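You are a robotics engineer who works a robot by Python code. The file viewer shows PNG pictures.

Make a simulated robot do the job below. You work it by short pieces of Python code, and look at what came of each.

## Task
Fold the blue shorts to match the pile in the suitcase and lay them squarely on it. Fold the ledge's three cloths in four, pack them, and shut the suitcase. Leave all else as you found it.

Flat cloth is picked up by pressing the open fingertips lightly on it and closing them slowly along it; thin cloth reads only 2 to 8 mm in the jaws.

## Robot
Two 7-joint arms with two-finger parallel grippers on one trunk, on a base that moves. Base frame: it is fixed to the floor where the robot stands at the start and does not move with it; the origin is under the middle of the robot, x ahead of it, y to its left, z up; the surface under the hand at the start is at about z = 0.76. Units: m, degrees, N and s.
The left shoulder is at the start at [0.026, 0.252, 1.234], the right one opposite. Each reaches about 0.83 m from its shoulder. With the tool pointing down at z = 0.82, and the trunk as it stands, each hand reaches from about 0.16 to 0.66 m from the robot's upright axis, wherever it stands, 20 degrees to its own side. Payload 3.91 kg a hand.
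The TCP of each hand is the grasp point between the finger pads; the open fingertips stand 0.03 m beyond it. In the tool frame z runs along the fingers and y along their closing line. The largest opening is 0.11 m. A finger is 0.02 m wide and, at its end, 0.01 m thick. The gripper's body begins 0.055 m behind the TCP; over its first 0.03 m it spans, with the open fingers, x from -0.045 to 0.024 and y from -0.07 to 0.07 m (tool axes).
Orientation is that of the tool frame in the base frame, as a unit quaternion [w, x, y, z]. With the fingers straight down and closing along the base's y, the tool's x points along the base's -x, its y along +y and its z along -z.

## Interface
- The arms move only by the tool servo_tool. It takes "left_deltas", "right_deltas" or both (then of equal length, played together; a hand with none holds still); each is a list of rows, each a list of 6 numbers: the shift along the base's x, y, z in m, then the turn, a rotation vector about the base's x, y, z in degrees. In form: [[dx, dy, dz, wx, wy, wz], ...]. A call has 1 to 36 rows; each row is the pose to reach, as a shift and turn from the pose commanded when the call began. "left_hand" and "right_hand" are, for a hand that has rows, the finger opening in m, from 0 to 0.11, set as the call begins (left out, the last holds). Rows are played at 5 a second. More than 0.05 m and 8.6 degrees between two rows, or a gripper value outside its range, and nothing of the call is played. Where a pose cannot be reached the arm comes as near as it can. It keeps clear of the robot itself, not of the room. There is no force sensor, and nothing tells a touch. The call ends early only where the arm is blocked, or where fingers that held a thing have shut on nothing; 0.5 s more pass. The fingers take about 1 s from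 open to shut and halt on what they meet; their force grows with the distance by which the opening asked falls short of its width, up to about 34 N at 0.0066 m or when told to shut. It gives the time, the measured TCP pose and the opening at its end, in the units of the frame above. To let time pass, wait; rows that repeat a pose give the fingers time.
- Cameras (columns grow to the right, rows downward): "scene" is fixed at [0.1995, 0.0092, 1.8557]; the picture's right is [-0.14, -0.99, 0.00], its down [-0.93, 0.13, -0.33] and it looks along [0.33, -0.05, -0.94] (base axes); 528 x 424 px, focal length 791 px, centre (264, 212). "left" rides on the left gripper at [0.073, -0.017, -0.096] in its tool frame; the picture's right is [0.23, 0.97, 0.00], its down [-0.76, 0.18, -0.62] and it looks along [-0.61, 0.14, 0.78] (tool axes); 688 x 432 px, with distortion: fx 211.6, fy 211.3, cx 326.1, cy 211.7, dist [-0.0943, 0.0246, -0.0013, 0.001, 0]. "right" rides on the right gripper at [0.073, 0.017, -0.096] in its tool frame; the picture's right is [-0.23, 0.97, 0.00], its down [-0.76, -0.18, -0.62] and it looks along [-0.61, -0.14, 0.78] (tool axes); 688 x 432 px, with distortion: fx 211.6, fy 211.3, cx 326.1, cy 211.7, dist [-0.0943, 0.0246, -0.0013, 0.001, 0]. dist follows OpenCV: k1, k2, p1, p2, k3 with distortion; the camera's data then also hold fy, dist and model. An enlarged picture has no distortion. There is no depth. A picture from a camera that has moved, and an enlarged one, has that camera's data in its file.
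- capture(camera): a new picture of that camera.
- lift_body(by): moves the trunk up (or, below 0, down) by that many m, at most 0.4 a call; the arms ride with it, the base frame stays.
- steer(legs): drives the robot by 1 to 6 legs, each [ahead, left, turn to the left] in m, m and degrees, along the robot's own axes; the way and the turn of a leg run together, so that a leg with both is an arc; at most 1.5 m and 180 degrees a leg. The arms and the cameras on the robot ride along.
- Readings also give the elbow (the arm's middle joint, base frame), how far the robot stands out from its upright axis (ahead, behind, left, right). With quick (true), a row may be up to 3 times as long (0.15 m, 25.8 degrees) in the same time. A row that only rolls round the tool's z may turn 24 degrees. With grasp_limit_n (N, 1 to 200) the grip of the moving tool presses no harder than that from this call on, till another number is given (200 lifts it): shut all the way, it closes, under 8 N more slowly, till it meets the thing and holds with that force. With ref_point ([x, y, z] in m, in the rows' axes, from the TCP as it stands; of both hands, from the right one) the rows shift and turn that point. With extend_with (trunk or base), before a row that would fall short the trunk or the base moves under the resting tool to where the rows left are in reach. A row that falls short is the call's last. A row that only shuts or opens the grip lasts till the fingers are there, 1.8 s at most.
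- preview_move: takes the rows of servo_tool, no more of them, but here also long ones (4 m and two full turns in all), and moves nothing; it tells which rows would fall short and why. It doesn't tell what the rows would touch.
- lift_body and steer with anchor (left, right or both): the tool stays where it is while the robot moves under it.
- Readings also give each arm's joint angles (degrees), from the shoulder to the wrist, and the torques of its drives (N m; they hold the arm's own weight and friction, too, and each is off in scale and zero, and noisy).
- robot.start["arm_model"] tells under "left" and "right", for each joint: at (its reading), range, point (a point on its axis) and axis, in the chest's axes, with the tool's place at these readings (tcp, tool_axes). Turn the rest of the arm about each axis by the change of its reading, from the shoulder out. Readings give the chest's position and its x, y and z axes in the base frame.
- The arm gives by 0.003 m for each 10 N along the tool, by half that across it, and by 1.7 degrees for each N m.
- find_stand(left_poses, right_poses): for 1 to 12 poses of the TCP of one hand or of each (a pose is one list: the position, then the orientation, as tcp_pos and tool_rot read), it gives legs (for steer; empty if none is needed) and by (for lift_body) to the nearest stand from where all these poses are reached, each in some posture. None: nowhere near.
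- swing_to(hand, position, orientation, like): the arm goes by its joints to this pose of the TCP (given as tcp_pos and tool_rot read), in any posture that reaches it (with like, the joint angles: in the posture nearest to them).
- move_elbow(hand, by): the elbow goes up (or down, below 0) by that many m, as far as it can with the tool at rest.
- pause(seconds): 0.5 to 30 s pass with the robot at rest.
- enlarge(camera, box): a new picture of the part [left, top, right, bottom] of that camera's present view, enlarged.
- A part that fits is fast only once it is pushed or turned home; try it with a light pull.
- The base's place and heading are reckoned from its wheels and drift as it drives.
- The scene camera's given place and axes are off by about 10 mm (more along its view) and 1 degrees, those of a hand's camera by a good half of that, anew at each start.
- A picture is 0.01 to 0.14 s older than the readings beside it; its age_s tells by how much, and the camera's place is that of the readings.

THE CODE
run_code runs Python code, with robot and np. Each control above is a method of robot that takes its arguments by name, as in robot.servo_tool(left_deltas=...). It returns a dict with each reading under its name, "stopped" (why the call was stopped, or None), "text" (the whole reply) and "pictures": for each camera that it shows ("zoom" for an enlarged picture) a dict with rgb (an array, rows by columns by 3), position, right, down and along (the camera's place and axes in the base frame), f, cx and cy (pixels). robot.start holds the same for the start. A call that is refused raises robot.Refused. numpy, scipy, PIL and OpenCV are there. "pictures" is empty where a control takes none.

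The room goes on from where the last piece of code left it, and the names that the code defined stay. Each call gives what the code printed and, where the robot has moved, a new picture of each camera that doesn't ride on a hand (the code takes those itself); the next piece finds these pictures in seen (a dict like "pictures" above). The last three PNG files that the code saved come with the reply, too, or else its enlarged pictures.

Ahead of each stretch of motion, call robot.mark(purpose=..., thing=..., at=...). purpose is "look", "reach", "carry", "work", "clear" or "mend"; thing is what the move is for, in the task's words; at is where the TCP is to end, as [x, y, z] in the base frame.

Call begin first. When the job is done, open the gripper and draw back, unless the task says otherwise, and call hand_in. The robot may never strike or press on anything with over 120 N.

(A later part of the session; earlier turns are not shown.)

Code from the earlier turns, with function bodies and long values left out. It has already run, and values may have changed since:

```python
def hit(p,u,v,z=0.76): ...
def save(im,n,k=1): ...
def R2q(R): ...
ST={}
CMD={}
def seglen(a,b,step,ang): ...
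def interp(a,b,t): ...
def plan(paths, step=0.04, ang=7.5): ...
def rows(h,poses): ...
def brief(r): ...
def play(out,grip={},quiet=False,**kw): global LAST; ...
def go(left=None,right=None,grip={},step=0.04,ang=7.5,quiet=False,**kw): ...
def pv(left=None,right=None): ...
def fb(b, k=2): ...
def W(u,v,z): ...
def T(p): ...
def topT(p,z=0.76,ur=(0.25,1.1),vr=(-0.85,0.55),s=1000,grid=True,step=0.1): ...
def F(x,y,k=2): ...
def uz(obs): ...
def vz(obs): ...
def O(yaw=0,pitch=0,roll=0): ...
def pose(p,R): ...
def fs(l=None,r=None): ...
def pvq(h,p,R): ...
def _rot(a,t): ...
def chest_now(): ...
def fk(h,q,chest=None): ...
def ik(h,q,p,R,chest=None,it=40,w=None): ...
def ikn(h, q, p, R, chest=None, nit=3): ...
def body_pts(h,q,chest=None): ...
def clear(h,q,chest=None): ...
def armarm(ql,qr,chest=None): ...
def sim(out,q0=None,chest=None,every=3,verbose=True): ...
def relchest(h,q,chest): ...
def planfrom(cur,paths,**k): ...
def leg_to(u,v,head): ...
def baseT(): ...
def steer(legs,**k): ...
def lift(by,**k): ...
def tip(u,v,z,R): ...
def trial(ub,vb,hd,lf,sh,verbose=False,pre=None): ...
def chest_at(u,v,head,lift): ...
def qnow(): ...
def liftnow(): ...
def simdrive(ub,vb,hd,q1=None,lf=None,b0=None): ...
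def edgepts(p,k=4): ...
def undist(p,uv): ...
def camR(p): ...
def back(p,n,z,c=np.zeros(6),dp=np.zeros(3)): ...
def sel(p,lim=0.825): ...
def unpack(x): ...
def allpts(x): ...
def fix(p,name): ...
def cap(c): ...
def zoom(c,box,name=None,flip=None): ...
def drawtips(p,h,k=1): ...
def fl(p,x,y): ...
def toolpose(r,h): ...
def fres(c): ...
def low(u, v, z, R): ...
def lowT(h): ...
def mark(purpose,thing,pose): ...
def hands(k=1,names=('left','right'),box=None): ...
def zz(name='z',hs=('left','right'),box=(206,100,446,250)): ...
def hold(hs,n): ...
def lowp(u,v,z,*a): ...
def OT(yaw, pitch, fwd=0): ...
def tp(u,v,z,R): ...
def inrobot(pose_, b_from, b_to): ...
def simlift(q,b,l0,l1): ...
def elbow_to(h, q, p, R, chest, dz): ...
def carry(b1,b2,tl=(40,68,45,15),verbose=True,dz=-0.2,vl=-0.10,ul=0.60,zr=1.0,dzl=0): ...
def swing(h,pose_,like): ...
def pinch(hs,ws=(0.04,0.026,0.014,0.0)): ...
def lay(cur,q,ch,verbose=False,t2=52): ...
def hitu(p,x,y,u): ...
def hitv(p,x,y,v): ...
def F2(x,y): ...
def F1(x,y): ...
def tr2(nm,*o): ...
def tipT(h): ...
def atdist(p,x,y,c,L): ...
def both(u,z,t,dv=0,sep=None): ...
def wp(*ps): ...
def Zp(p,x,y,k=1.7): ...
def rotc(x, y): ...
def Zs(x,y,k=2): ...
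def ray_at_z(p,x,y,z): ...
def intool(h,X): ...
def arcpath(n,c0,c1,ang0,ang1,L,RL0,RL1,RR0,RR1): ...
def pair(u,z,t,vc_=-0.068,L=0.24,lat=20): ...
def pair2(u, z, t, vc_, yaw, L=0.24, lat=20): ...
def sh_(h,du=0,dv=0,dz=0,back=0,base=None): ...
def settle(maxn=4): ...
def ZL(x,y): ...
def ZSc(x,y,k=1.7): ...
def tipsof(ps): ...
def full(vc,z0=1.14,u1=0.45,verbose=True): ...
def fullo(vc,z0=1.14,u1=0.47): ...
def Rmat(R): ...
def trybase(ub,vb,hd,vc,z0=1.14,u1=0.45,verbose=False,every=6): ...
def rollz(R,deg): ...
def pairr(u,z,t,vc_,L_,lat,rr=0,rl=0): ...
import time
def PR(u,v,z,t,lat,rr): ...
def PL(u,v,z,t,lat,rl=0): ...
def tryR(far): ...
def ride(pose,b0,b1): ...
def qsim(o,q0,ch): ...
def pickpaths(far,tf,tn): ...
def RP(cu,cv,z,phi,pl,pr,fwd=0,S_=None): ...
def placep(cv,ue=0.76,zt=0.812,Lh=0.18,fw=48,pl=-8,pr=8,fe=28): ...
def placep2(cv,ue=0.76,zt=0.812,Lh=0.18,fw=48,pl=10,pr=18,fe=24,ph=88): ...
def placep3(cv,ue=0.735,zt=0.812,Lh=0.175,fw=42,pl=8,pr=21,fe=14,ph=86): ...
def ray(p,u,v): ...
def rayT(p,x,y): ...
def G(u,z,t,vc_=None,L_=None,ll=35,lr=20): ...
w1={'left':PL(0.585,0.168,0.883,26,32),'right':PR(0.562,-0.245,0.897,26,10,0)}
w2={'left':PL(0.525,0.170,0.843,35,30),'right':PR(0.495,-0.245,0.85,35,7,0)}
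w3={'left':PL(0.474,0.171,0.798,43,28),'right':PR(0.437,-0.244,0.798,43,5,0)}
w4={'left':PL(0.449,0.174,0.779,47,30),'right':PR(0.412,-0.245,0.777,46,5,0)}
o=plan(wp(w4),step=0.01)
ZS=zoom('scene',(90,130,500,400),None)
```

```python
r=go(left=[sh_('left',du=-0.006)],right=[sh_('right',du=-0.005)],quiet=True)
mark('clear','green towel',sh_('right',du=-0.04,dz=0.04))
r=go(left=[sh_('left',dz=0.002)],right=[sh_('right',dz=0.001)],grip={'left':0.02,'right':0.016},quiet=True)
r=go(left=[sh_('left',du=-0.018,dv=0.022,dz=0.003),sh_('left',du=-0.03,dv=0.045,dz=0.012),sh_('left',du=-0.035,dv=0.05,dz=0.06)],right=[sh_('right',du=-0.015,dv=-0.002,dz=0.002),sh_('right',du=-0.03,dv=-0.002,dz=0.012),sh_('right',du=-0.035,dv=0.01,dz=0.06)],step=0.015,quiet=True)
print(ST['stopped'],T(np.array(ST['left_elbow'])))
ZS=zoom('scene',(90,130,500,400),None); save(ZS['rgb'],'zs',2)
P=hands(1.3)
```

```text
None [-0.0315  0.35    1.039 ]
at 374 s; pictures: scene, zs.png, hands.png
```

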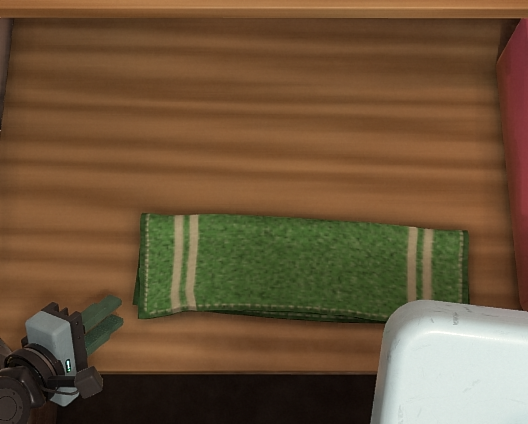

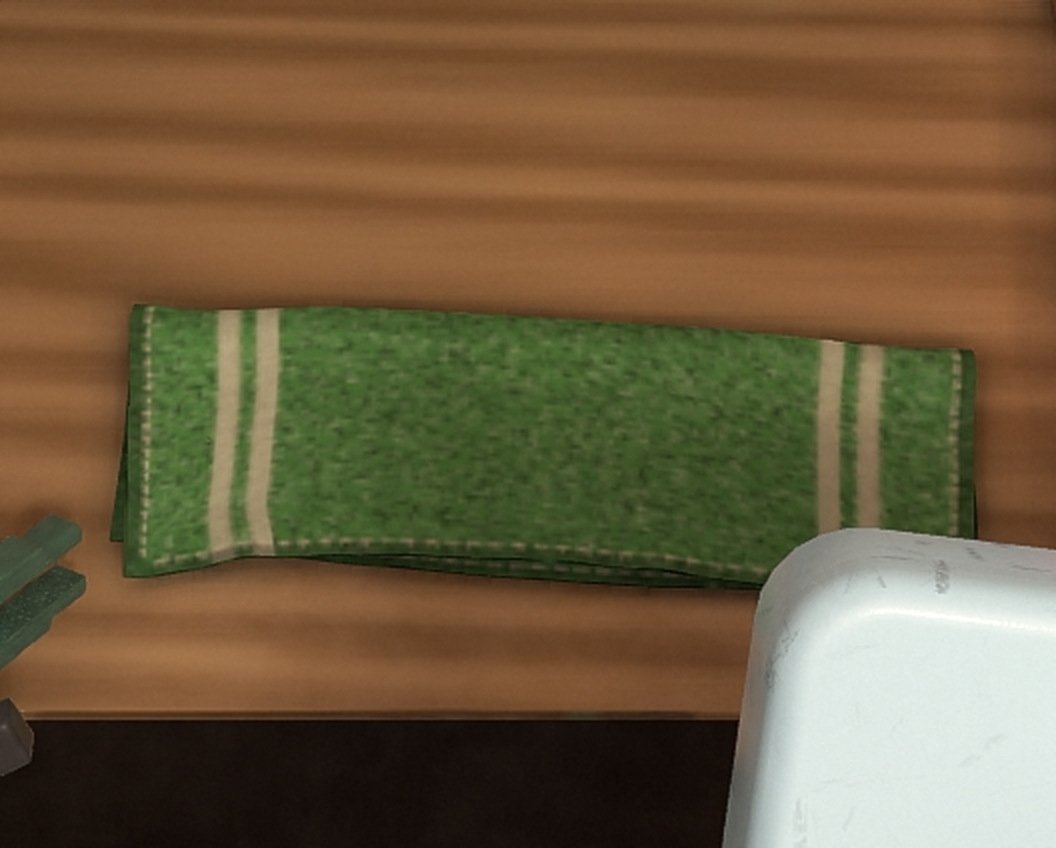

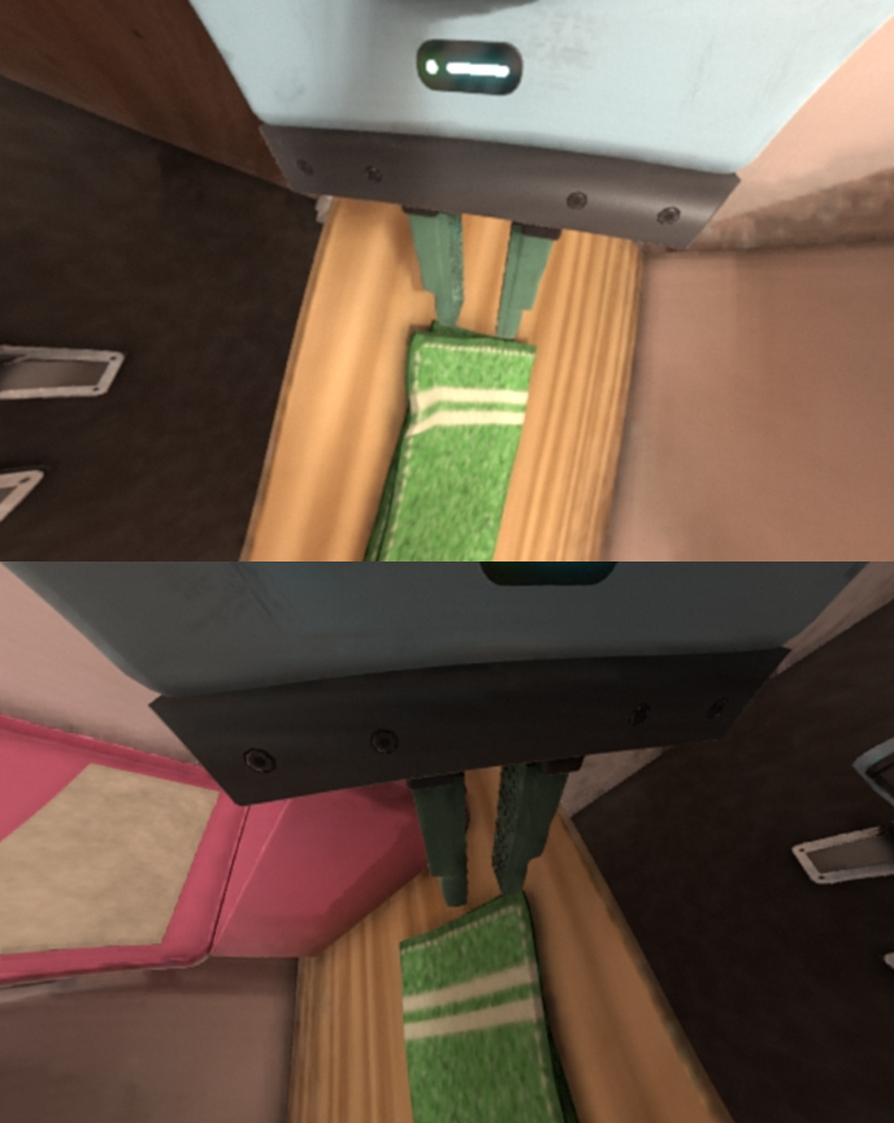

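```python
C=[T(hit(ZS,*Zs(*px,2),z)) for px,z in (((133,303),0.772),((974,351),0.772),((124,577),0.768),((110,541),0.762),((979,540),0.766),((550,318),0.775),((550,563),0.768),((550,581),0.762))]
for c in C: print(np.round(c,3))
print('R corner',np.round(T(hit(P['right'],*F(522,893-561.6,1.3),0.768)),3),np.round(T(hit(P['right'],*F(400,944-561.6,1.3),0.772)),3))
yg=np.degrees(np.arctan2(C[0][1]-C[1][1],C[0][0]-C[1][0]))-90; print('yaw',yg)
gc=np.array([0.495,-0.028+0.008])
Rg=O(yg,12)
pick=[tp(0.40,-0.17,0.86,O(-50,25)),tp(0.47,-0.05,0.84,O(yg-8,14)),low(gc[0]-0.01,gc[1],0.80,Rg)]
o=plan({'right':pick}); qa=sim(o,every=3)
def gplace(cv=-0.615,ue=0.775,Lh=0.215,zt=0.812):
    Rp=lambda f,p=0: OT(-90,p,f)
    return [tp(gc[0],gc[1],0.757,Rg),tp(gc[0],gc[1],1.0,O(yg,12)),tp(0.50,-0.15,1.16,O(-35,18)),tp(0.56,-0.40,1.18,OT(-75,0,28)),tp(0.70,cv+0.02,1.13,Rp(42)),tp(ue,cv,zt+Lh+0.02,Rp(46)),tp(ue-0.06,cv,zt+Lh-0.015,Rp(42)),tp(0.535,cv,0.85,Rp(16))]
q2=sim(planfrom({'right':pick[-1]},{'right':gplace()}),q0=qa,every=3)
```

```text
[0.566 0.206 0.772]
[ 0.539 -0.265  0.772]
[0.412 0.204 0.768]
[0.432 0.214 0.762]
[ 0.433 -0.261  0.766]
[ 0.557 -0.028  0.775]
[ 0.42  -0.026  0.768]
[ 0.411 -0.026  0.762]
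R corner [ 0.389 -0.247  0.768] [ 0.541 -0.261  0.772]
yaw -3.258491388719335
 0 | r tcp[ 0.36 -0.23  0.86] el[ 0.08 -0.5   0.93] j[ 30  19 -63 121 -10 -85 141] e=0.000 (0.094, 'caseF', 'body') 0.31
 3 | r tcp[ 0.37 -0.2   0.87] el[ 0.15 -0.45  0.94] j[  41    9  -65  112    1 -103  126] e=0.000 (0.124, 'caseF', 'body') 0.271
 6 | r tcp[ 0.39 -0.17  0.88] el[ 0.24 -0.41  1.01] j[  61    1  -78   97   24 -112  126] e=0.000 (0.129, 'caseF', 'elbow') 0.249
 9 | r tcp[ 0.42 -0.12  0.88] el[ 0.29 -0.38  1.07] j[  75   -6  -90   82   42 -100  116] e=0.000 (0.141, 'caseF', 'elbow') 0.222
12 | r tcp[ 0.45 -0.07  0.87] el[ 0.29 -0.33  1.09] j[ 77 -14 -90  66  47 -87  92] e=0.000 (0.153, 'caseF', 'elbow') 0.202
15 | r tcp[ 0.49 -0.02  0.83] el[ 0.27 -0.29  1.08] j[ 72 -22 -85  44  46 -74  66] e=0.021 (0.127, 'table', 'body') 0.211
worst {'left': (9,), 'right': (0.094, 'caseF', 'body', 0)} arms (0.195, 'cam', 'cam', 14) ikerr 0.0215
 0 | r tcp[ 0.49 -0.02  0.81] el[ 0.26 -0.29  1.07] j[ 70 -22 -86  42  45 -71  66] e=0.026 (0.105, 'table', 'body') 0.219
 3 | r tcp[ 0.49 -0.02  0.86] el[ 0.27 -0.29  1.09] j[ 75 -22 -85  46  48 -77  67] e=0.017 (0.152, 'table', 'body') 0.204
 6 | r tcp[ 0.49 -0.02  0.96] el[ 0.3  -0.29  1.17] j[ 91 -22 -90  53  67 -82  72] e=0.004 (0.168, 'ledge', 'body') 0.207
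 9 | r tcp[ 0.49 -0.04  1.06] el[ 0.31 -0.31  1.24] j[104 -19 -89  59  77 -89  79] e=0.000 (0.147, 'ledge', 'body') 0.259
12 | r tcp[ 0.49 -0.1   1.14] el[ 0.32 -0.36  1.28] j[112 -10 -85  69  80 -98  94] e=0.000 (0.151, 'ledge', 'body') 0.283
15 | r tcp[ 0.5  -0.18  1.19] el[ 0.32 -0.43  1.31] j[ 117    1  -83   78   83 -101  107] e=0.000 (0.168, 'ledge', 'body') 0.329
18 | r tcp[ 0.52 -0.29  1.2 ] el[ 0.29 -0.53  1.3 ] j[115  20 -81  90  80 -96 118] e=0.000 (0.147, 'wallR', 'elbow') 0.372
21 | r tcp[ 0.55 -0.4   1.21] el[ 0.25 -0.61  1.28] j[112  35 -77  93  76 -89 124] e=0.000 (0.07, 'wallR', 'elbow') 0.372
24 | r tcp[ 0.6  -0.48  1.18] el[ 0.24 -0.63  1.26] j[107  40 -77  82  72 -77 116] e=0.000 (0.05, 'wallR', 'elbow') 0.372
27 | r tcp[ 0.66 -0.57  1.16] el[ 0.24 -0.63  1.24] j[103  39 -75  64  72 -65 106] e=0.000 (0.055, 'wallR', 'elbow') 0.372
30 | r tcp[ 0.73 -0.61  1.1 ] el[ 0.29 -0.55  1.22] j[ 99  24 -71  28  78 -50  84] e=0.000 (0.087, 'wallR', 'wrist') 0.372
33 | r tcp[ 0.69 -0.62  1.03] el[ 0.26 -0.6   1.18] j[ 93  33 -75  45  75 -48  94] e=0.000 (0.08, 'wallR', 'wrist') 0.372
36 | r tcp[ 0.61 -0.62  0.96] el[ 0.21 -0.64  1.16] j[ 87  44 -79  63  73 -55 104] e=0.000 (0.036, 'wallR', 'elbow') 0.372
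39 | r tcp[ 0.53 -0.62  0.88] el[ 0.18 -0.67  1.14] j[ 81  49 -83  72  74 -60 107] e=0.000 (0.015, 'wallR', 'elbow') 0.372
worst {'left': (9,), 'right': (0.015, 'wallR', 'elbow', 39)} arms (0.197, 'cam', 'cam', 4) ikerr 0.0309
at 374 s; pictures: none, as the robot has not moved
```

```python
gc=np.array([0.492,-0.019]); pg=20
Rg=O(yg,pg)
def gpath(cv=-0.615,ue=0.775,Lh=0.215,zt=0.812):
    Rp=lambda f,p=pg: OT(-90,p,f)
    return [tp(0.42,-0.14,0.86,O(-45,25)),tp(0.475,-0.04,0.84,O(yg-6,pg)),low(gc[0]-0.008,gc[1],0.80,Rg),low(gc[0]-0.008,gc[1],0.755,Rg),tp(gc[0]-0.01,gc[1],1.0,Rg),tp(0.50,-0.15,1.16,O(-35,pg)),tp(0.56,-0.40,1.18,OT(-75,pg,20)),tp(0.70,cv+0.02,1.13,Rp(40)),tp(ue,cv,zt+Lh+0.02,Rp(46)),tp(ue-0.06,cv,zt+Lh-0.015,Rp(42)),tp(0.535,cv,0.85,Rp(14))]
qa=qnow(); b0=baseT()
for b1 in ((0.006,-0.15,2),(0.02,-0.13,2),(0.04,-0.13,0),(0.04,-0.15,3),(0.06,-0.13,0),(0.03,-0.11,-3)):
    cur={h:ride(CMD[h],b0,b1) for h in ('left','right')}
    print(b1); simdrive(*b1)
    print('   ',qsim(planfrom({'right':cur['right']},{'right':gpath()}),qa,chest_at(*b1,0))[1])
```

```text
(0.006, -0.15, 2)
drive {'left': (0.066, 'wallL', 'motor', 1.0), 'right': (0.084, 'caseF', 'body', 0.0)} {'left': array([0.3225, 0.3002, 0.8584]), 'right': array([ 0.366 , -0.1751,  0.8591])}
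    worst {'left': (9,), 'right': (0.014, 'wallR', 'elbow', 54)} arms (0.249, 'cam', 'cam', 19) ikerr 0.0002
(0.02, -0.13, 2)
drive {'left': (0.046, 'wallL', 'motor', 1.0), 'right': (0.084, 'caseF', 'body', 0.0)} {'left': array([0.3365, 0.3202, 0.8584]), 'right': array([ 0.38  , -0.1551,  0.8591])}
    worst {'left': (9,), 'right': (0.023, 'wallR', 'elbow', 54)} arms (0.262, 'cam', 'cam', 19) ikerr 0.0001
(0.04, -0.13, 0)
drive {'left': (0.052, 'wallL', 'motor', 1.0), 'right': (0.084, 'caseF', 'body', 0.0)} {'left': array([0.372 , 0.3089, 0.8584]), 'right': array([ 0.3989, -0.1677,  0.8591])}
    worst {'left': (9,), 'right': (0.017, 'wallR', 'elbow', 54)} arms (0.243, 'cam', 'cam', 19) ikerr 0.0001
(0.04, -0.15, 3)
drive {'left': (0.063, 'wallL', 'motor', 1.0), 'right': (0.084, 'caseF', 'body', 0.0)} {'left': array([0.3486, 0.3056, 0.8584]), 'right': array([ 0.4004, -0.1688,  0.8591])}
    worst {'left': (9,), 'right': (-0.001, 'wallR', 'elbow', 54)} arms (0.243, 'cam', 'cam', 19) ikerr 0.0002
(0.06, -0.13, 0)
drive {'left': (0.045, 'wallL2', 'body', 1.0), 'right': (0.084, 'caseF', 'body', 0.0)} {'left': array([0.392 , 0.3089, 0.8584]), 'right': array([ 0.4189, -0.1677,  0.8591])}
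    worst {'left': (9,), 'right': (0.009, 'wallR', 'elbow', 54)} arms (0.228, 'upper', 'motor', 23) ikerr 0.0002
(0.03, -0.11, -3)
drive {'left': (0.042, 'wallL', 'motor', 1.0), 'right': (0.084, 'caseF', 'body', 0.0)} {'left': array([0.3845, 0.3109, 0.8584]), 'right': array([ 0.3864, -0.1664,  0.8591])}
    worst {'left': (9,), 'right': (0.026, 'caseF', 'body', 54)} arms (0.246, 'cam', 'cam', 19) ikerr 0.0002
at 374 s; pictures: none, as the robot has not moved
```

```python
b1=(0.02,-0.115,-2); simdrive(*b1)
mark('reach','green towel, middle line',low(gc[0]-0.008,gc[1],0.755,Rg))
r=steer([leg_to(*b1)])
gp=gpath()
park=[tp(0.38,0.27,0.89,O(70,0)),tp(0.40,0.24,0.94,O(45,15)),tp(0.41,0.22,0.98,O(20,25))]
o=plan({'right':gp[:3],'left':park},ang=8.3); qa=sim(o,every=4)
```

```text
drive {'left': (0.043, 'wallL', 'motor', 1.0), 'right': (0.084, 'caseF', 'body', 0.0)} {'left': array([0.3671, 0.312 , 0.8584]), 'right': array([ 0.3774, -0.1652,  0.8591])}
t=375.7 stop=None base=[0.0007, -0.115, -9.4] trunk=[-0.487, 0.028] chest=[0.0065, -0.1164, 1.2385]
  left: tcp=[0.4005, 0.2613, 0.8588] q=[0.096, -0.541, 0.708, -0.443] w=0.0205 elbow=[-0.0158, 0.3858, 1.038] j=[-26.2, 43.9, 23.1, 111.3, 89.9, -39.3, 61.2] tq=[0.89, 13.16, 4.38, 5.01, 0.78, 0.29, -0.05]
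  right: tcp=[0.3455, -0.213, 0.8585] q=[0.252, 0.649, 0.651, 0.301] w=0.0158 elbow=[0.046, -0.4792, 0.9251] j=[25.9, 21.8, -62.2, 122.4, -15.0, -78.7, 147.3] tq=[5.55, -4.57, 2.73, 7.56, -0.93, 0.35, 0.12]
baseT [ 0.0165 -0.1138 -1.5   ]
 0 | l tcp[0.36 0.31 0.87] el[-0.05  0.4   1.06] j[-27  50  22 115  81 -41  74] e=0.000 (0.026, 'wallL', 'elbow') | r tcp[ 0.38 -0.16  0.86] el[ 0.13 -0.46  0.93] j[ 30  20 -63 121 -10 -85 141] e=0.000 (0.117, 'table', 'body') 0.315
 4 | l tcp[0.37 0.29 0.9 ] el[0.05 0.46 1.14] j[-12  73   6 122  68 -61 104] e=0.000 (-0.027, 'wallL', 'elbow') | r tcp[ 0.4  -0.14  0.88] el[ 0.21 -0.4   0.95] j[  44   10  -65  111    6 -107  122] e=0.000 (0.128, 'caseF', 'fore') 0.251
 8 | l tcp[0.38 0.26 0.93] el[0.13 0.43 1.1 ] j[ 29  66 -24 121  63 -97 105] e=0.000 (-0.004, 'wallL', 'elbow') | r tcp[ 0.42 -0.11  0.88] el[ 0.33 -0.37  1.07] j[  75    4  -90   94   42 -104  124] e=0.000 (0.118, 'caseF', 'elbow') 0.173
12 | l tcp[0.39 0.23 0.97] el[0.15 0.42 1.1 ] j[  41   64  -33  130   54 -103   95] e=0.000 (0.004, 'wallL', 'elbow') | r tcp[ 0.46 -0.04  0.87] el[ 0.33 -0.33  1.09] j[ 78  -4 -93  79  45 -85  93] e=0.000 (0.132, 'caseF', 'elbow') 0.117
16 | l tcp[0.4  0.22 1.01] el[0.15 0.44 1.13] j[ 43  69 -35 139  50 -96  77] e=0.000 (-0.009, 'wallL', 'elbow') | r tcp[ 0.48 -0.02  0.83] el[ 0.32 -0.3   1.08] j[ 76  -8 -95  67  45 -76  84] e=0.000 (0.122, 'table', 'cam') 0.114
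worst {'left': (-0.028, 'wallL', 'elbow', 5), 'right': (0.097, 'caseF', 'elbow', 6)} arms (0.114, 'body', 'motor', 16) ikerr 0.0002
at 376 s; pictures: scene
```

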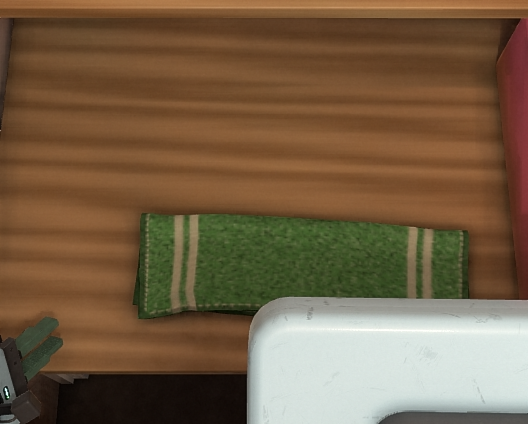

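```python
o=plan({'right':gp[:3]},ang=8.3); qa=sim(o,verbose=False)
r=play(o,grip={'right':0.07},quiet=True)
print(ST['stopped'],lowT('right'),qnow())
P=hands(1.5,names=('right',))
```

```text
worst {'left': (9,), 'right': (0.097, 'caseF', 'elbow', 6)} arms (0.26, 'cam', 'cam', 12) ikerr 0.0001
None [ 0.4835 -0.0186  0.8   ] {'left': array([-26.2,  43.9,  23. , 111.3,  89.9, -39.3,  61.2]), 'right': array([ 69.2,  -8.1, -84.7,  66.9,  34.9, -81.2,  78.6])}
at 379 s; pictures: scene, hands.png
```

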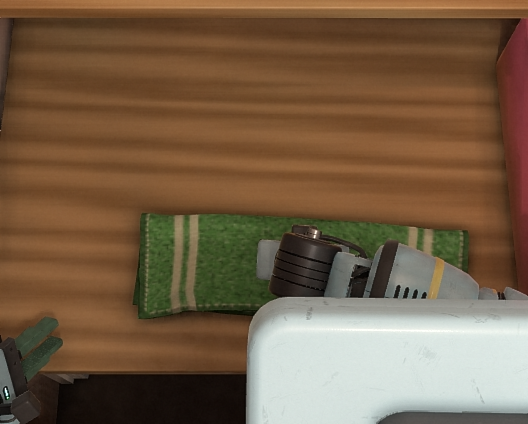

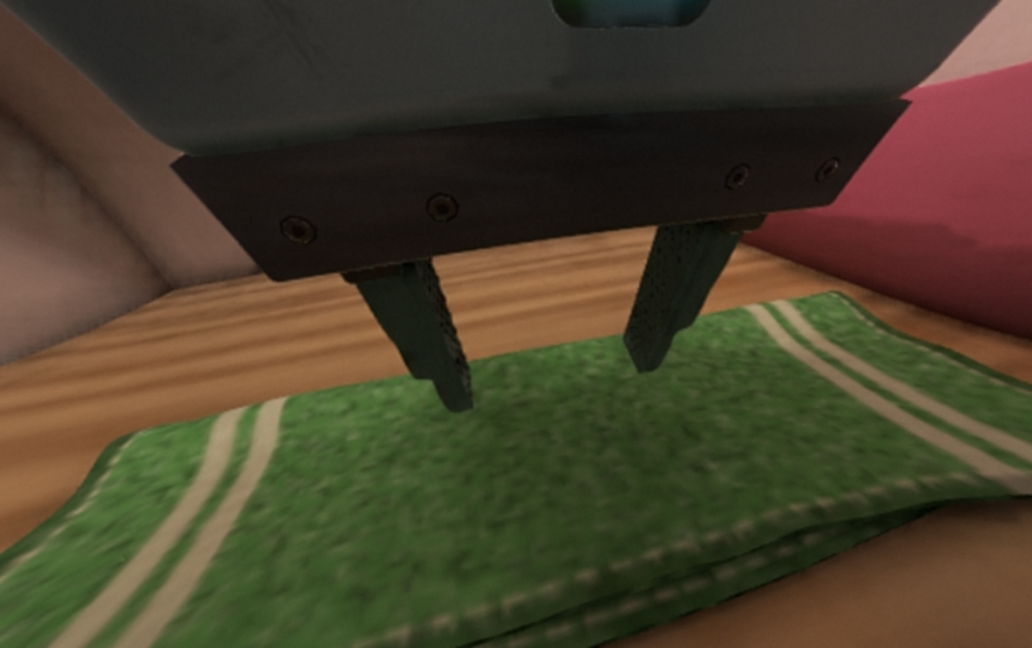

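```python
for z in (0.768,0.775):
    a=T(hit(P['right'],*F(150,646,1.5),z)); b=T(hit(P['right'],*F(960,462,1.5),z))
    c=T(hit(P['right'],*F(288,398,1.5),z+0.008)); d_=T(hit(P['right'],*F(750,306,1.5),z+0.008))
    e=T(hit(P['right'],*F(600,590,1.5),z)); f_=T(hit(P['right'],*F(520,352,1.5),z+0.008))
    print(z,np.round(a,3),np.round(b,3),'mid',np.round((a+b)/2,3),'| far',np.round(c,3),np.round(d_,3),'mid',np.round((c+d_)/2,3),'| near edge',np.round(e,3),'far edge',np.round(f_,3))
print([np.round(T(hit(ZS,*Zs(*px,2),0.77)),3) for px in ((272,450),(819,450))])
```

```text
0.768 [0.453 0.128 0.768] [ 0.416 -0.167  0.768] mid [ 0.434 -0.019  0.768] | far [0.556 0.125 0.776] [ 0.54  -0.18   0.776] mid [ 0.548 -0.028  0.776] | near edge [ 0.424 -0.01   0.768] far edge [ 0.549 -0.013  0.776]
0.775 [0.449 0.121 0.775] [ 0.415 -0.157  0.775] mid [ 0.432 -0.018  0.775] | far [0.546 0.118 0.783] [ 0.531 -0.168  0.783] mid [ 0.538 -0.025  0.783] | near edge [ 0.422 -0.009  0.775] far edge [ 0.539 -0.012  0.783]
[array([0.482, 0.126, 0.77 ]), array([ 0.483, -0.175,  0.77 ])]
at 379 s; pictures: none, as the robot has not moved
```

```python
r=go(right=[low(0.484,-0.016,0.778,Rg),low(0.484,-0.016,0.755,Rg)],step=0.012,quiet=True)
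print(lowT('right'))
r=pinch(('right',),(0.055,0.04,0.026,0.0))
mark('work','green towel, second fold',tp(0.482,-0.016,1.0,Rg))
r=go(right=[sh_('right',dz=0.05)],step=0.014,quiet=True)
print(ST['right_grip_width'])
P=hands(1.3)
```

```text
[ 0.4836 -0.0155  0.7633]
381.3 [0.053] None
382.1 [0.0387] None
382.9 [0.0248] None
384.0 [0.0093] None
[array([ 0.4845, -0.0142,  0.7635])]
0.0087
at 385 s; pictures: scene, hands.png
```

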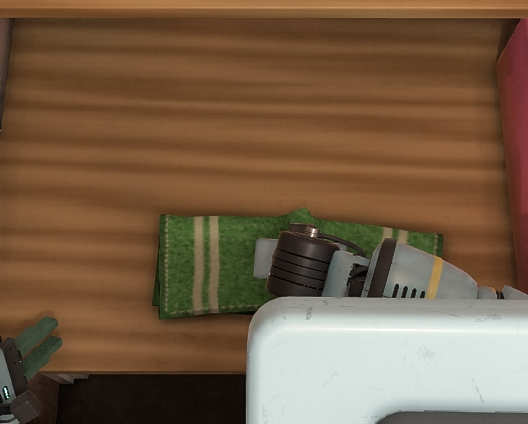

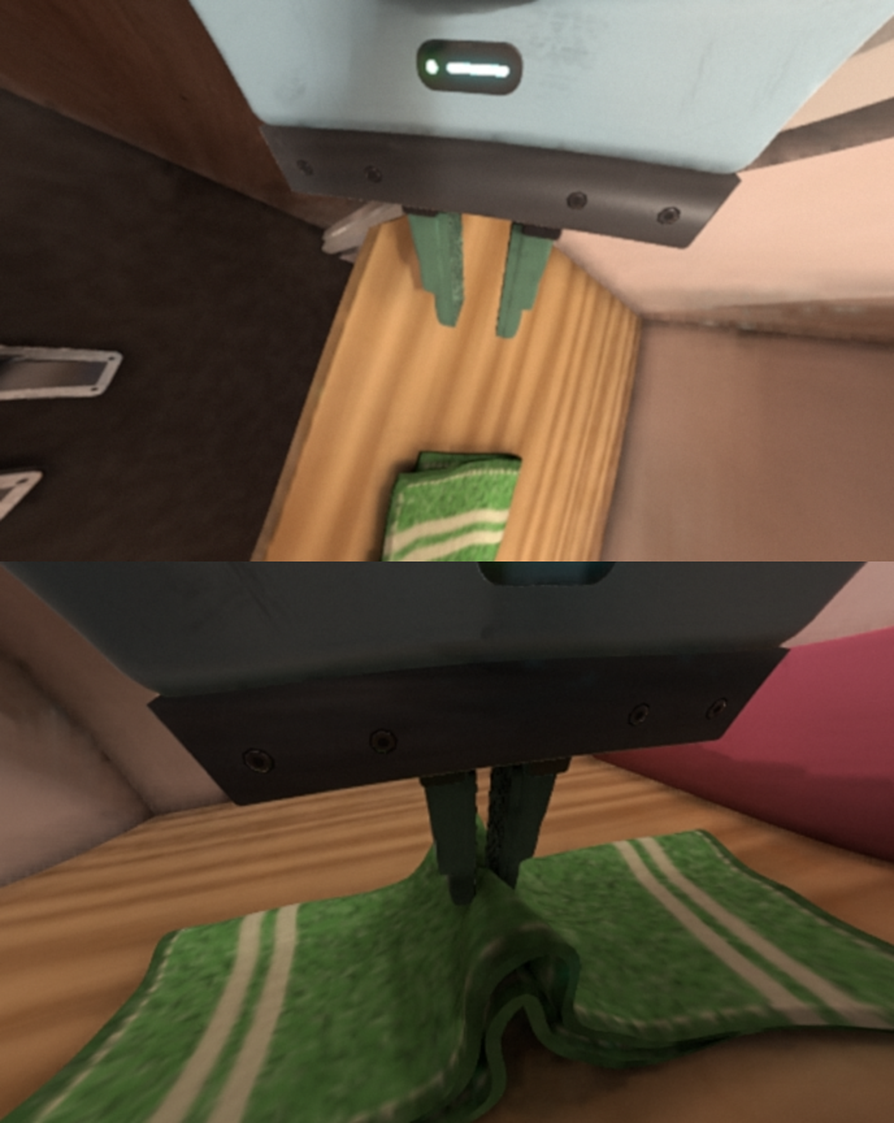

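```python
o=plan({'right':[tp(0.485,-0.016,1.0,Rg),tp(0.49,-0.08,1.11,O(-20,pg))]},step=0.028); qa=sim(o,verbose=False)
mark('carry','green towel',gp[-1])
r=play(o,quiet=True)
print(ST['stopped'],ST['right_grip_width'])
P=hands(1.3)
ZS=zoom('scene',(220,100,480,310),None); save(ZS['rgb'],'zs',1.5)
```

```text
worst {'left': (9,), 'right': (0.117, 'caseF', 'elbow', 0)} arms (0.251, 'cam', 'cam', 1) ikerr 0.0002
None 0.0084
at 390 s; pictures: scene, hands.png, zs.png
```

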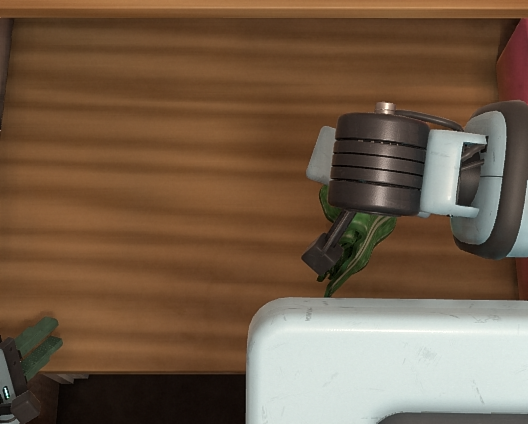

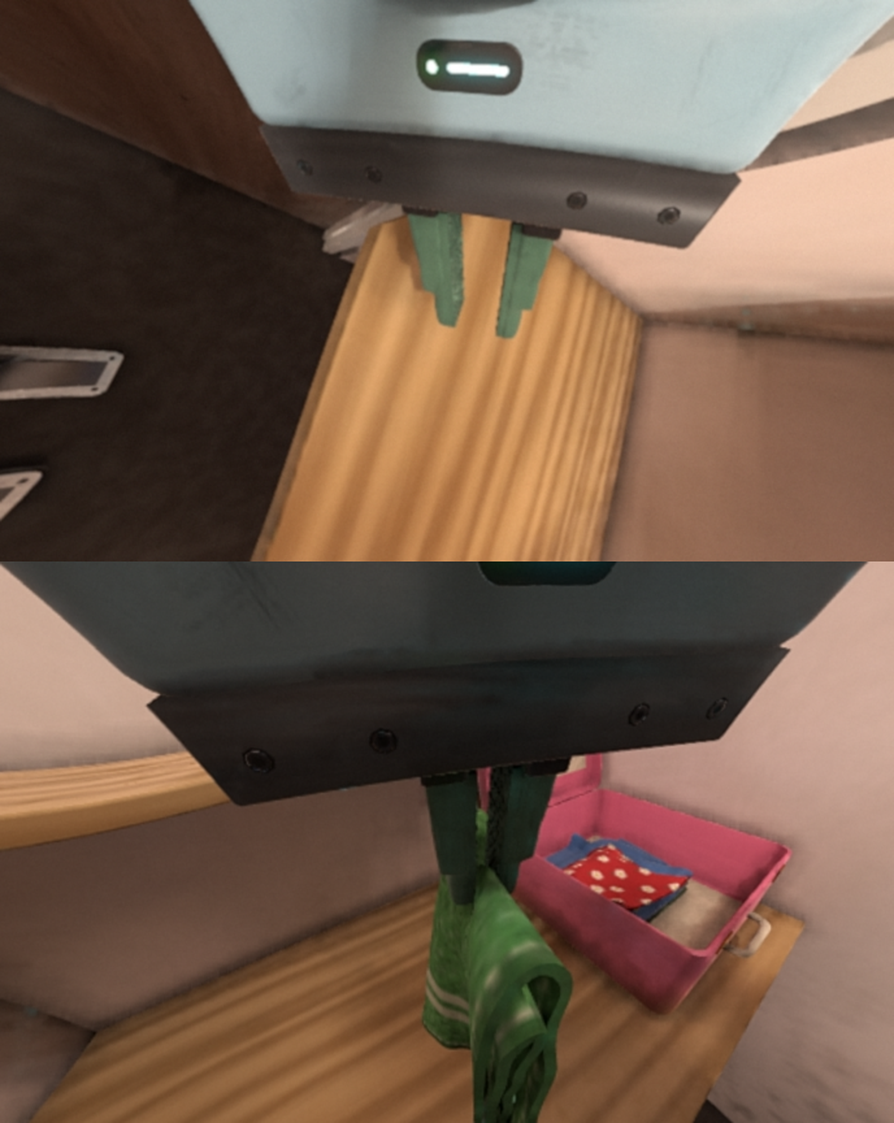

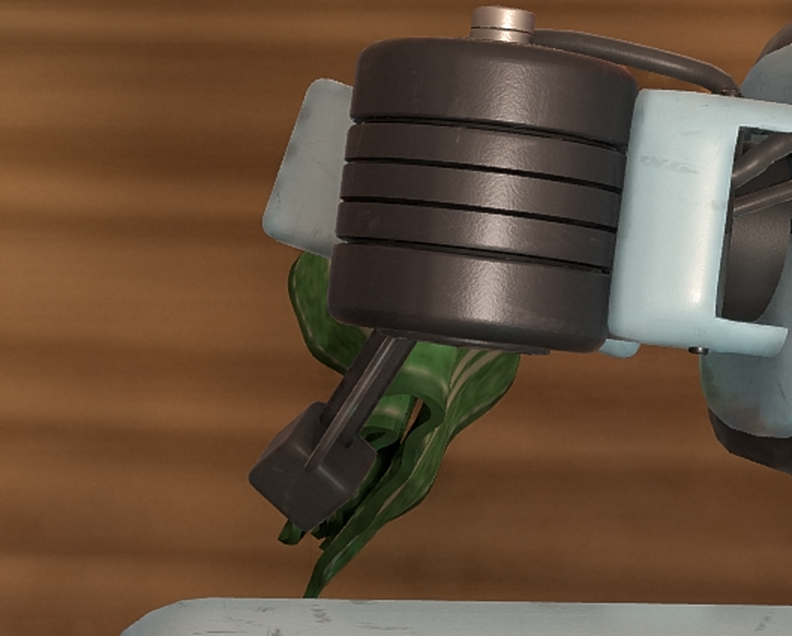

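```python
Rp=lambda f,p=26: OT(-90,p,f)
pp=[tp(0.51,-0.22,1.185,O(-45,24)),tp(0.57,-0.42,1.19,OT(-75,26,20)),tp(0.69,-0.595,1.15,Rp(38)),tp(0.765,-0.615,1.08,Rp(46))]
o=plan({'right':pp},step=0.03); qa=sim(o,every=3)
r=play(o,quiet=True)
print(ST['stopped'],ST['right_grip_width'],tipT('right'))
time.sleep(1.5)
P=hands(1.5,names=('right',))
```

```text
0 | r tcp[ 0.48 -0.1   1.15] el[ 0.36 -0.37  1.29] j[ 113    4  -85   89   79 -102  105] e=0.000 (0.169, 'ledge', 'body') 0.297
 3 | r tcp[ 0.49 -0.17  1.19] el[ 0.35 -0.42  1.33] j[ 121   12  -89   92   86 -103  112] e=0.000 (0.171, 'ledge', 'body') 0.341
 6 | r tcp[ 0.51 -0.24  1.21] el[ 0.33 -0.46  1.36] j[ 128   20  -95   94   89 -102  118] e=0.000 (0.173, 'ledge', 'body') 0.372
 9 | r tcp[ 0.53 -0.32  1.21] el[ 0.3  -0.52  1.36] j[ 129   31  -99   98   82 -100  126] e=0.000 (0.161, 'ledge', 'body') 0.372
12 | r tcp[ 0.56 -0.41  1.21] el[ 0.28 -0.56  1.35] j[ 129   39 -102   98   74  -98  131] e=0.000 (0.119, 'wallR', 'elbow') 0.372
15 | r tcp[ 0.6  -0.47  1.2 ] el[ 0.27 -0.58  1.33] j[ 126   44 -103   91   67  -89  130] e=0.000 (0.097, 'wallR', 'elbow') 0.372
18 | r tcp[ 0.64 -0.54  1.18] el[ 0.27 -0.59  1.31] j[ 122   46 -104   81   62  -79  129] e=0.000 (0.088, 'wallR', 'elbow') 0.372
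21 | r tcp[ 0.69 -0.59  1.15] el[ 0.28 -0.58  1.28] j[ 116   44 -104   67   58  -66  130] e=0.000 (0.098, 'wallR', 'elbow') 0.372
24 | r tcp[ 0.75 -0.6   1.1 ] el[ 0.32 -0.54  1.25] j[ 107   35 -104   48   56  -51  130] e=0.000 (0.081, 'lid', 'body') 0.372
worst {'left': (9,), 'right': (0.081, 'lid', 'body', 24)} arms (0.297, 'upper', 'cam', 0) ikerr 0.0001
None 0.0077 [ 0.7643 -0.6148  1.0804]
at 400 s; pictures: scene, hands.png
```

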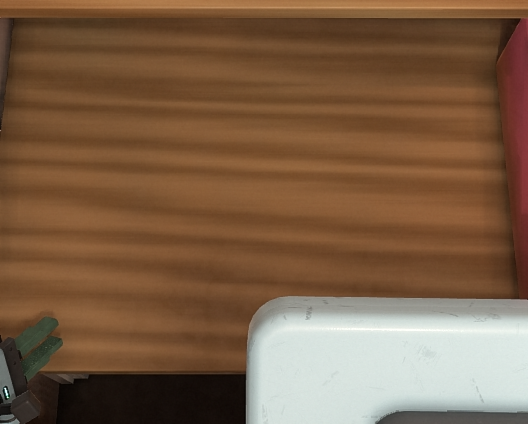

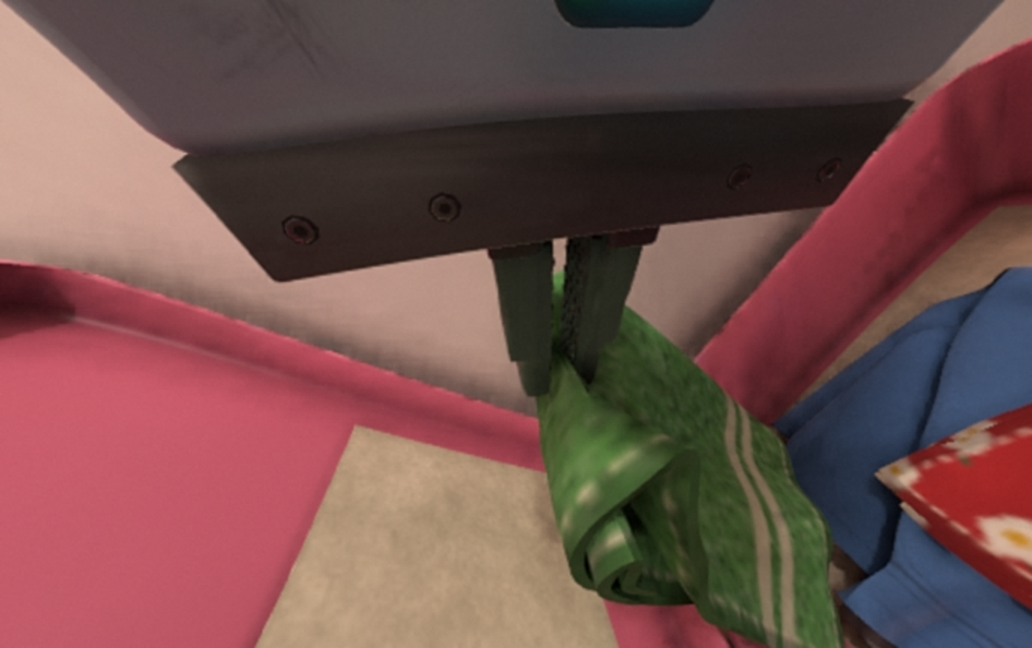

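```python
for px in ((775,428),(828,530),(838,640),(730,395),(770,640)):
    o_,d_=rayT(P['right'],*F(*px,1.5))
    print(px,[np.round(o_+d_*(u-o_[0])/d_[0],3) for u in (0.755,0.775,0.79)])
for px,z in (((878,472),0.825),((845,598),0.82),((790,440),0.80),((1015,268),0.805)):
    print(px,np.round(T(hit(P['right'],*F(*px,1.5),z)),3))
ZR_=zoom('right',(100,0,360,220),None); save(ZR_['rgb'][::-1,::-1],'zr',1.5)
pp=[tp(0.767,-0.617,1.055,Rp(46)),tp(0.745,-0.618,1.033,Rp(45)),tp(0.70,-0.619,1.012,Rp(42,25)),tp(0.63,-0.62,0.955,Rp(34,23)),tp(0.535,-0.62,0.855,Rp(16,20))]
o=plan({'right':pp},step=0.022); qa=sim(o,every=3)
```

```text
(775, 428) [array([ 0.755, 19.758, 40.937]), array([ 0.775, 33.414, 67.759]), array([ 0.79 , 43.657, 87.875])]
(828, 530) [array([ 0.755, -0.581,  0.851]), array([ 0.775, -0.634,  0.652]), array([ 0.79 , -0.674,  0.503])]
(838, 640) [array([ 0.755, -0.519,  1.026]), array([ 0.775, -0.53 ,  0.944]), array([ 0.79 , -0.539,  0.883])]
(730, 395) [array([ 0.755, -2.6  , -1.917]), array([ 0.775, -4.015, -3.982]), array([ 0.79 , -5.076, -5.531])]
(770, 640) [array([ 0.755, -0.517,  1.066]), array([ 0.775, -0.527,  1.011]), array([ 0.79 , -0.535,  0.97 ])]
(878, 472) [ 0.703 -0.595  0.825]
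(845, 598) [ 0.783 -0.559  0.82 ]
(790, 440) [ 0.725 -0.661  0.8  ]
(1015, 268) [ 0.521 -0.644  0.805]
 0 | r tcp[ 0.75 -0.6   1.09] el[ 0.32 -0.54  1.24] j[ 106   35 -103   48   54  -51  130] e=0.000 (0.08, 'lid', 'body') 0.372
 3 | r tcp[ 0.73 -0.6   1.05] el[ 0.3  -0.56  1.23] j[ 104   39 -104   55   51  -51  136] e=0.000 (0.099, 'lid', 'body') 0.372
 6 | r tcp[ 0.68 -0.61  1.03] el[ 0.27 -0.6   1.23] j[ 105   47 -106   69   49  -55  140] e=0.000 (0.083, 'wallR', 'elbow') 0.372
 9 | r tcp[ 0.63 -0.61  0.99] el[ 0.25 -0.62  1.22] j[ 103   53 -107   79   49  -57  141] e=0.000 (0.058, 'wallR', 'elbow') 0.372
12 | r tcp[ 0.59 -0.61  0.95] el[ 0.23 -0.63  1.21] j[ 101   56 -109   84   53  -59  139] e=0.000 (0.046, 'wallR', 'elbow') 0.372
15 | r tcp[ 0.54 -0.61  0.9 ] el[ 0.22 -0.64  1.2 ] j[  98   58 -111   85   58  -60  135] e=0.000 (0.041, 'wallR', 'elbow') 0.372
16 | r tcp[ 0.53 -0.61  0.88] el[ 0.22 -0.64  1.2 ] j[  97   58 -112   85   59  -60  134] e=0.000 (0.025, 'caseF', 'body') 0.372
worst {'left': (9,), 'right': (0.025, 'caseF', 'body', 16)} arms (0.372, 'upper', 'upper', 0) ikerr 0.0002
at 401 s; pictures: zr.png
```

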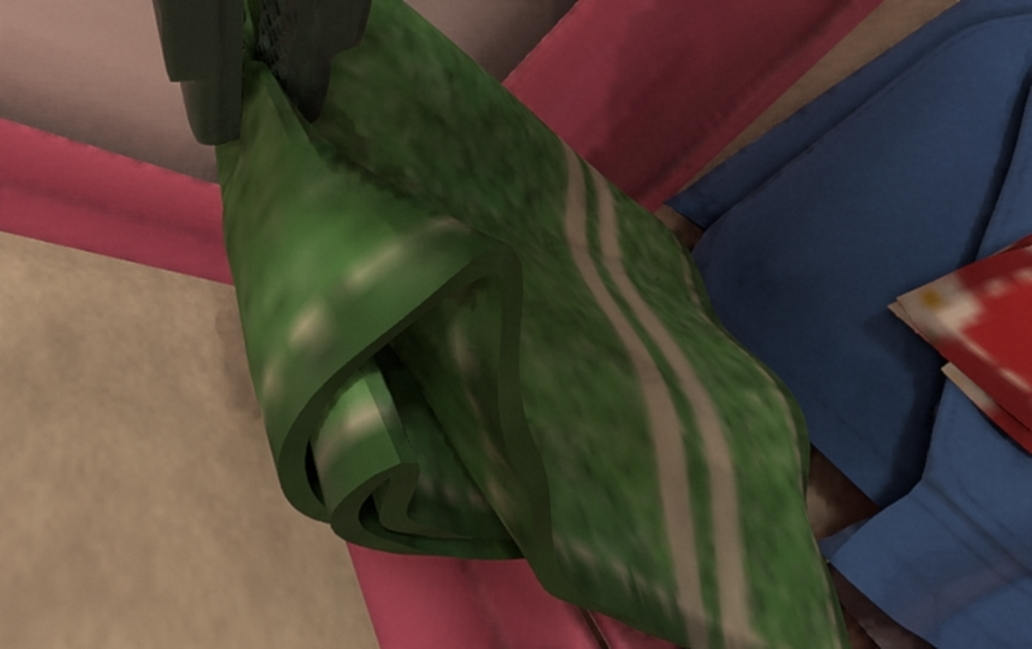

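```python
r=play(o,quiet=True)
print(ST['stopped'],ST['right_grip_width'],tipT('right'),T(np.array(ST['right_elbow'])))
P=hands(1.5,names=('right',))
```

```text
None 0.0074 [ 0.5348 -0.6193  0.8549] [ 0.224  -0.6395  1.2031]
at 405 s; pictures: scene, hands.png
```

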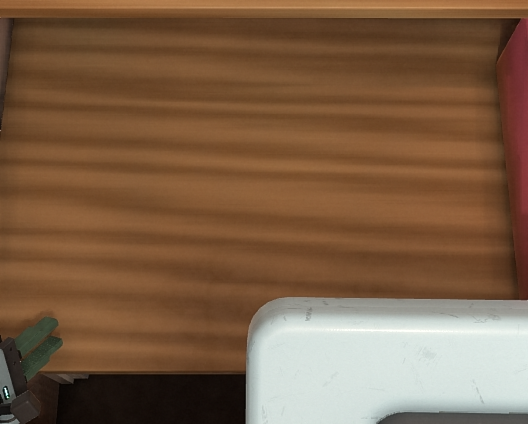

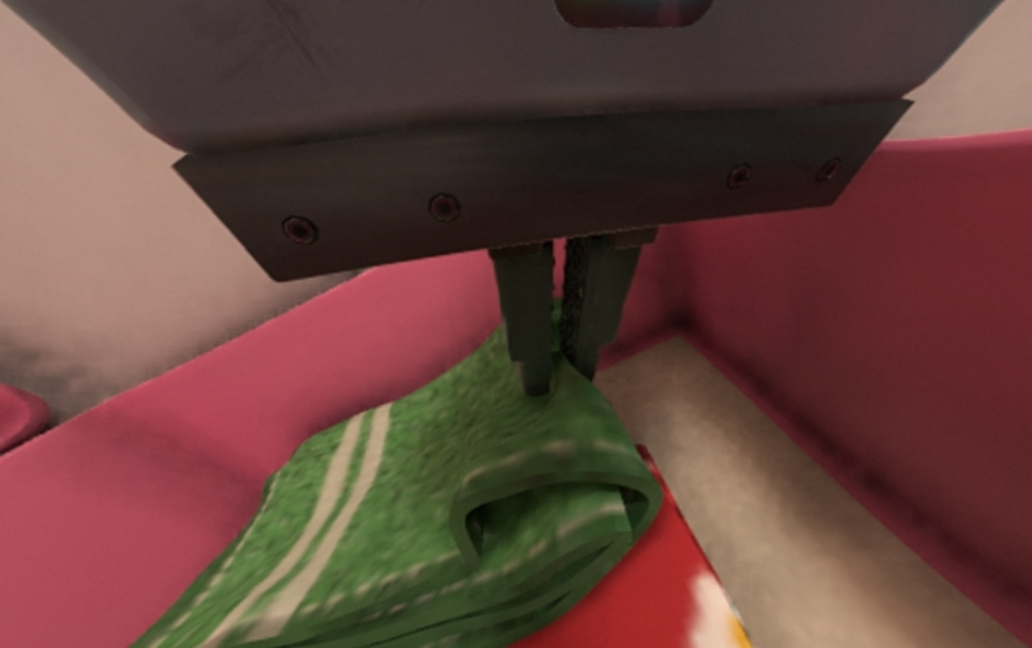

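```python
for px,z in (((265,485),0.825),((305,440),0.825),((135,646),0.84),((662,500),0.86),((452,515),0.865)):
    print(px,np.round(T(hit(P['right'],*F(*px,1.5),z)),3))
p1=[tp(0.518,-0.62,0.85,Rp(11,20))]
p2=[tp(0.505,-0.618,0.849,Rp(6,20)),tp(0.492,-0.615,0.853,Rp(0,20)),tp(0.495,-0.61,0.90,Rp(0,20)),tp(0.53,-0.58,0.99,Rp(10,20))]
print(qsim(plan({'right':p1+p2},step=0.015),None,None)[1])
```

```text
(265, 485) [ 0.739 -0.663  0.825]
(305, 440) [ 0.721 -0.692  0.825]
(135, 646) [ 0.731 -0.586  0.84 ]
(662, 500) [ 0.522 -0.552  0.86 ]
(452, 515) [ 0.577 -0.568  0.865]
worst {'left': (9,), 'right': (0.021, 'caseF', 'body', 1)} arms (0.372, 'upper', 'upper', 0) ikerr 0.0002
at 405 s; pictures: none, as the robot has not moved
```

```python
mark('clear','green towel',tp(0.53,-0.58,0.99,Rp(10,20)))
r=go(right=[tp(0.53,-0.62,0.85,Rp(14,20))],quiet=True)
r=go(right=[sh_('right',dz=-0.001)],grip={'right':0.034},quiet=True)
p2=[tp(0.51,-0.612,0.85,Rp(8,20)),tp(0.49,-0.607,0.854,Rp(0,20)),tp(0.493,-0.605,0.90,Rp(0,20)),tp(0.56,-0.60,0.99,Rp(12,15))]
o=plan({'right':p2},step=0.016); qa=sim(o,verbose=False)
r=play(o,quiet=True)
print(ST['stopped'])
P=hands(1.5,names=('right',))
```

```text
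worst {'left': (9,), 'right': (0.021, 'caseF', 'body', 0)} arms (0.372, 'upper', 'upper', 0) ikerr 0.0
None
at 410 s; pictures: scene, hands.png
```

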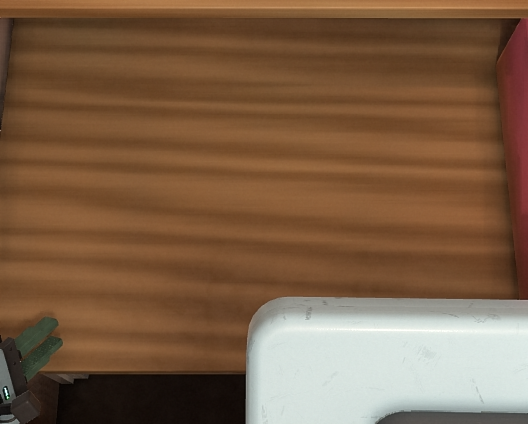

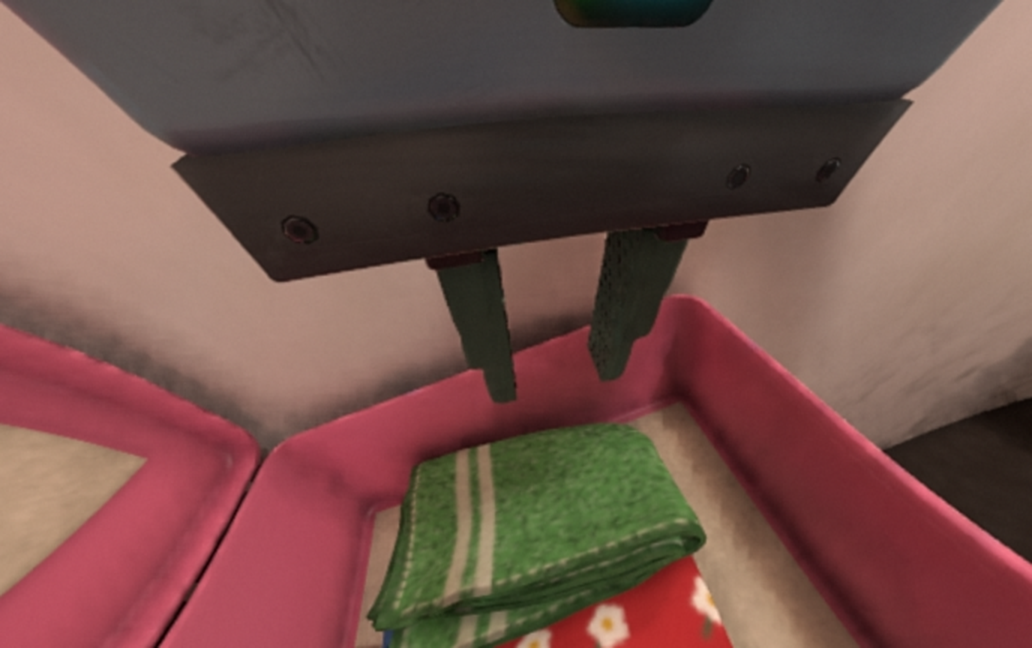

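```python
ZR_=zoom('right',(190,0,470,170),None); save(ZR_['rgb'][::-1,::-1],'zr',1.5)
for px,z in (((415,465),0.83),((630,425),0.83),((704,540),0.845),((368,617),0.84),((445,600),0.845),((385,645),0.83),((490,646),0.835),((600,600),0.84)):
    print(px,np.round(T(hit(P['right'],*F(*px,1.5),z)),3))
```

```text
(415, 465) [ 0.723 -0.698  0.83 ]
(630, 425) [ 0.512 -0.659  0.83 ]
(704, 540) [ 0.507 -0.554  0.845]
(368, 617) [ 0.745 -0.578  0.84 ]
(445, 600) [ 0.683 -0.572  0.845]
(385, 645) [ 0.735 -0.562  0.83 ]
(490, 646) [ 0.657 -0.542  0.835]
(600, 600) [ 0.582 -0.545  0.84 ]
at 410 s; pictures: zr.png
```

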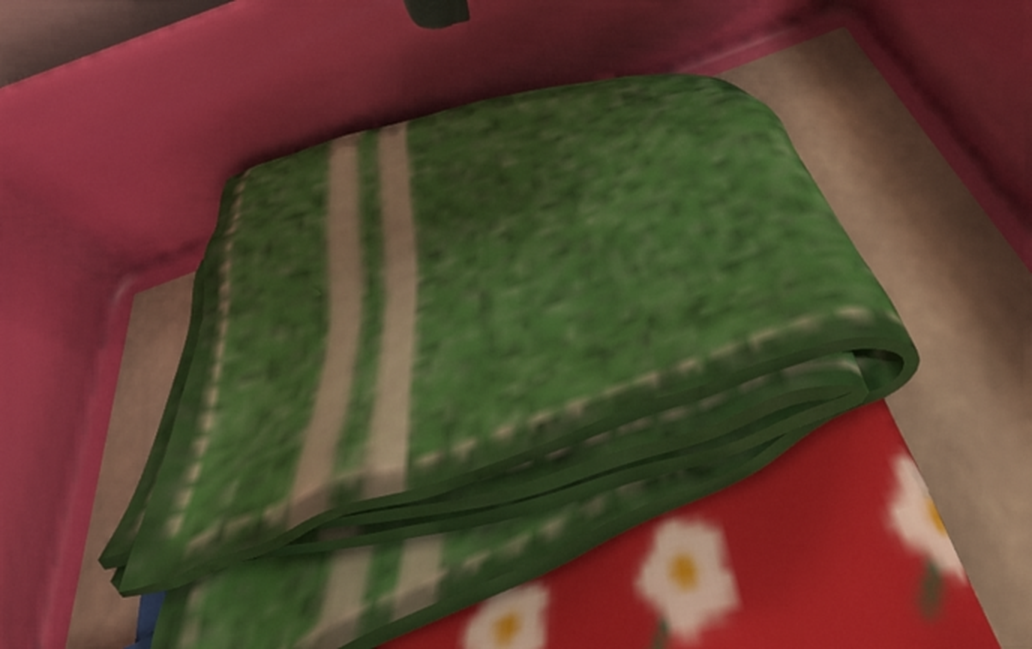

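```python
pz=tp(0.63,-0.55,1.06,OT(-80,5,15))
mark('reach','suitcase lid',tp(0.88,-0.53,1.33,O(0,70)))
o=plan({'right':[pz]},step=0.035); qa=sim(o,verbose=False)
r=play(o,quiet=True)
P=hands(1.5,names=('right',))
ZR_=zoom('right',(200,0,460,190),None); save(ZR_['rgb'][::-1,::-1],'zr',1.5)
```

```text
worst {'left': (9,), 'right': (0.05, 'wallR', 'elbow', 0)} arms (0.372, 'upper', 'upper', 0) ikerr 0.0
at 411 s; pictures: scene, hands.png, zr.png
```

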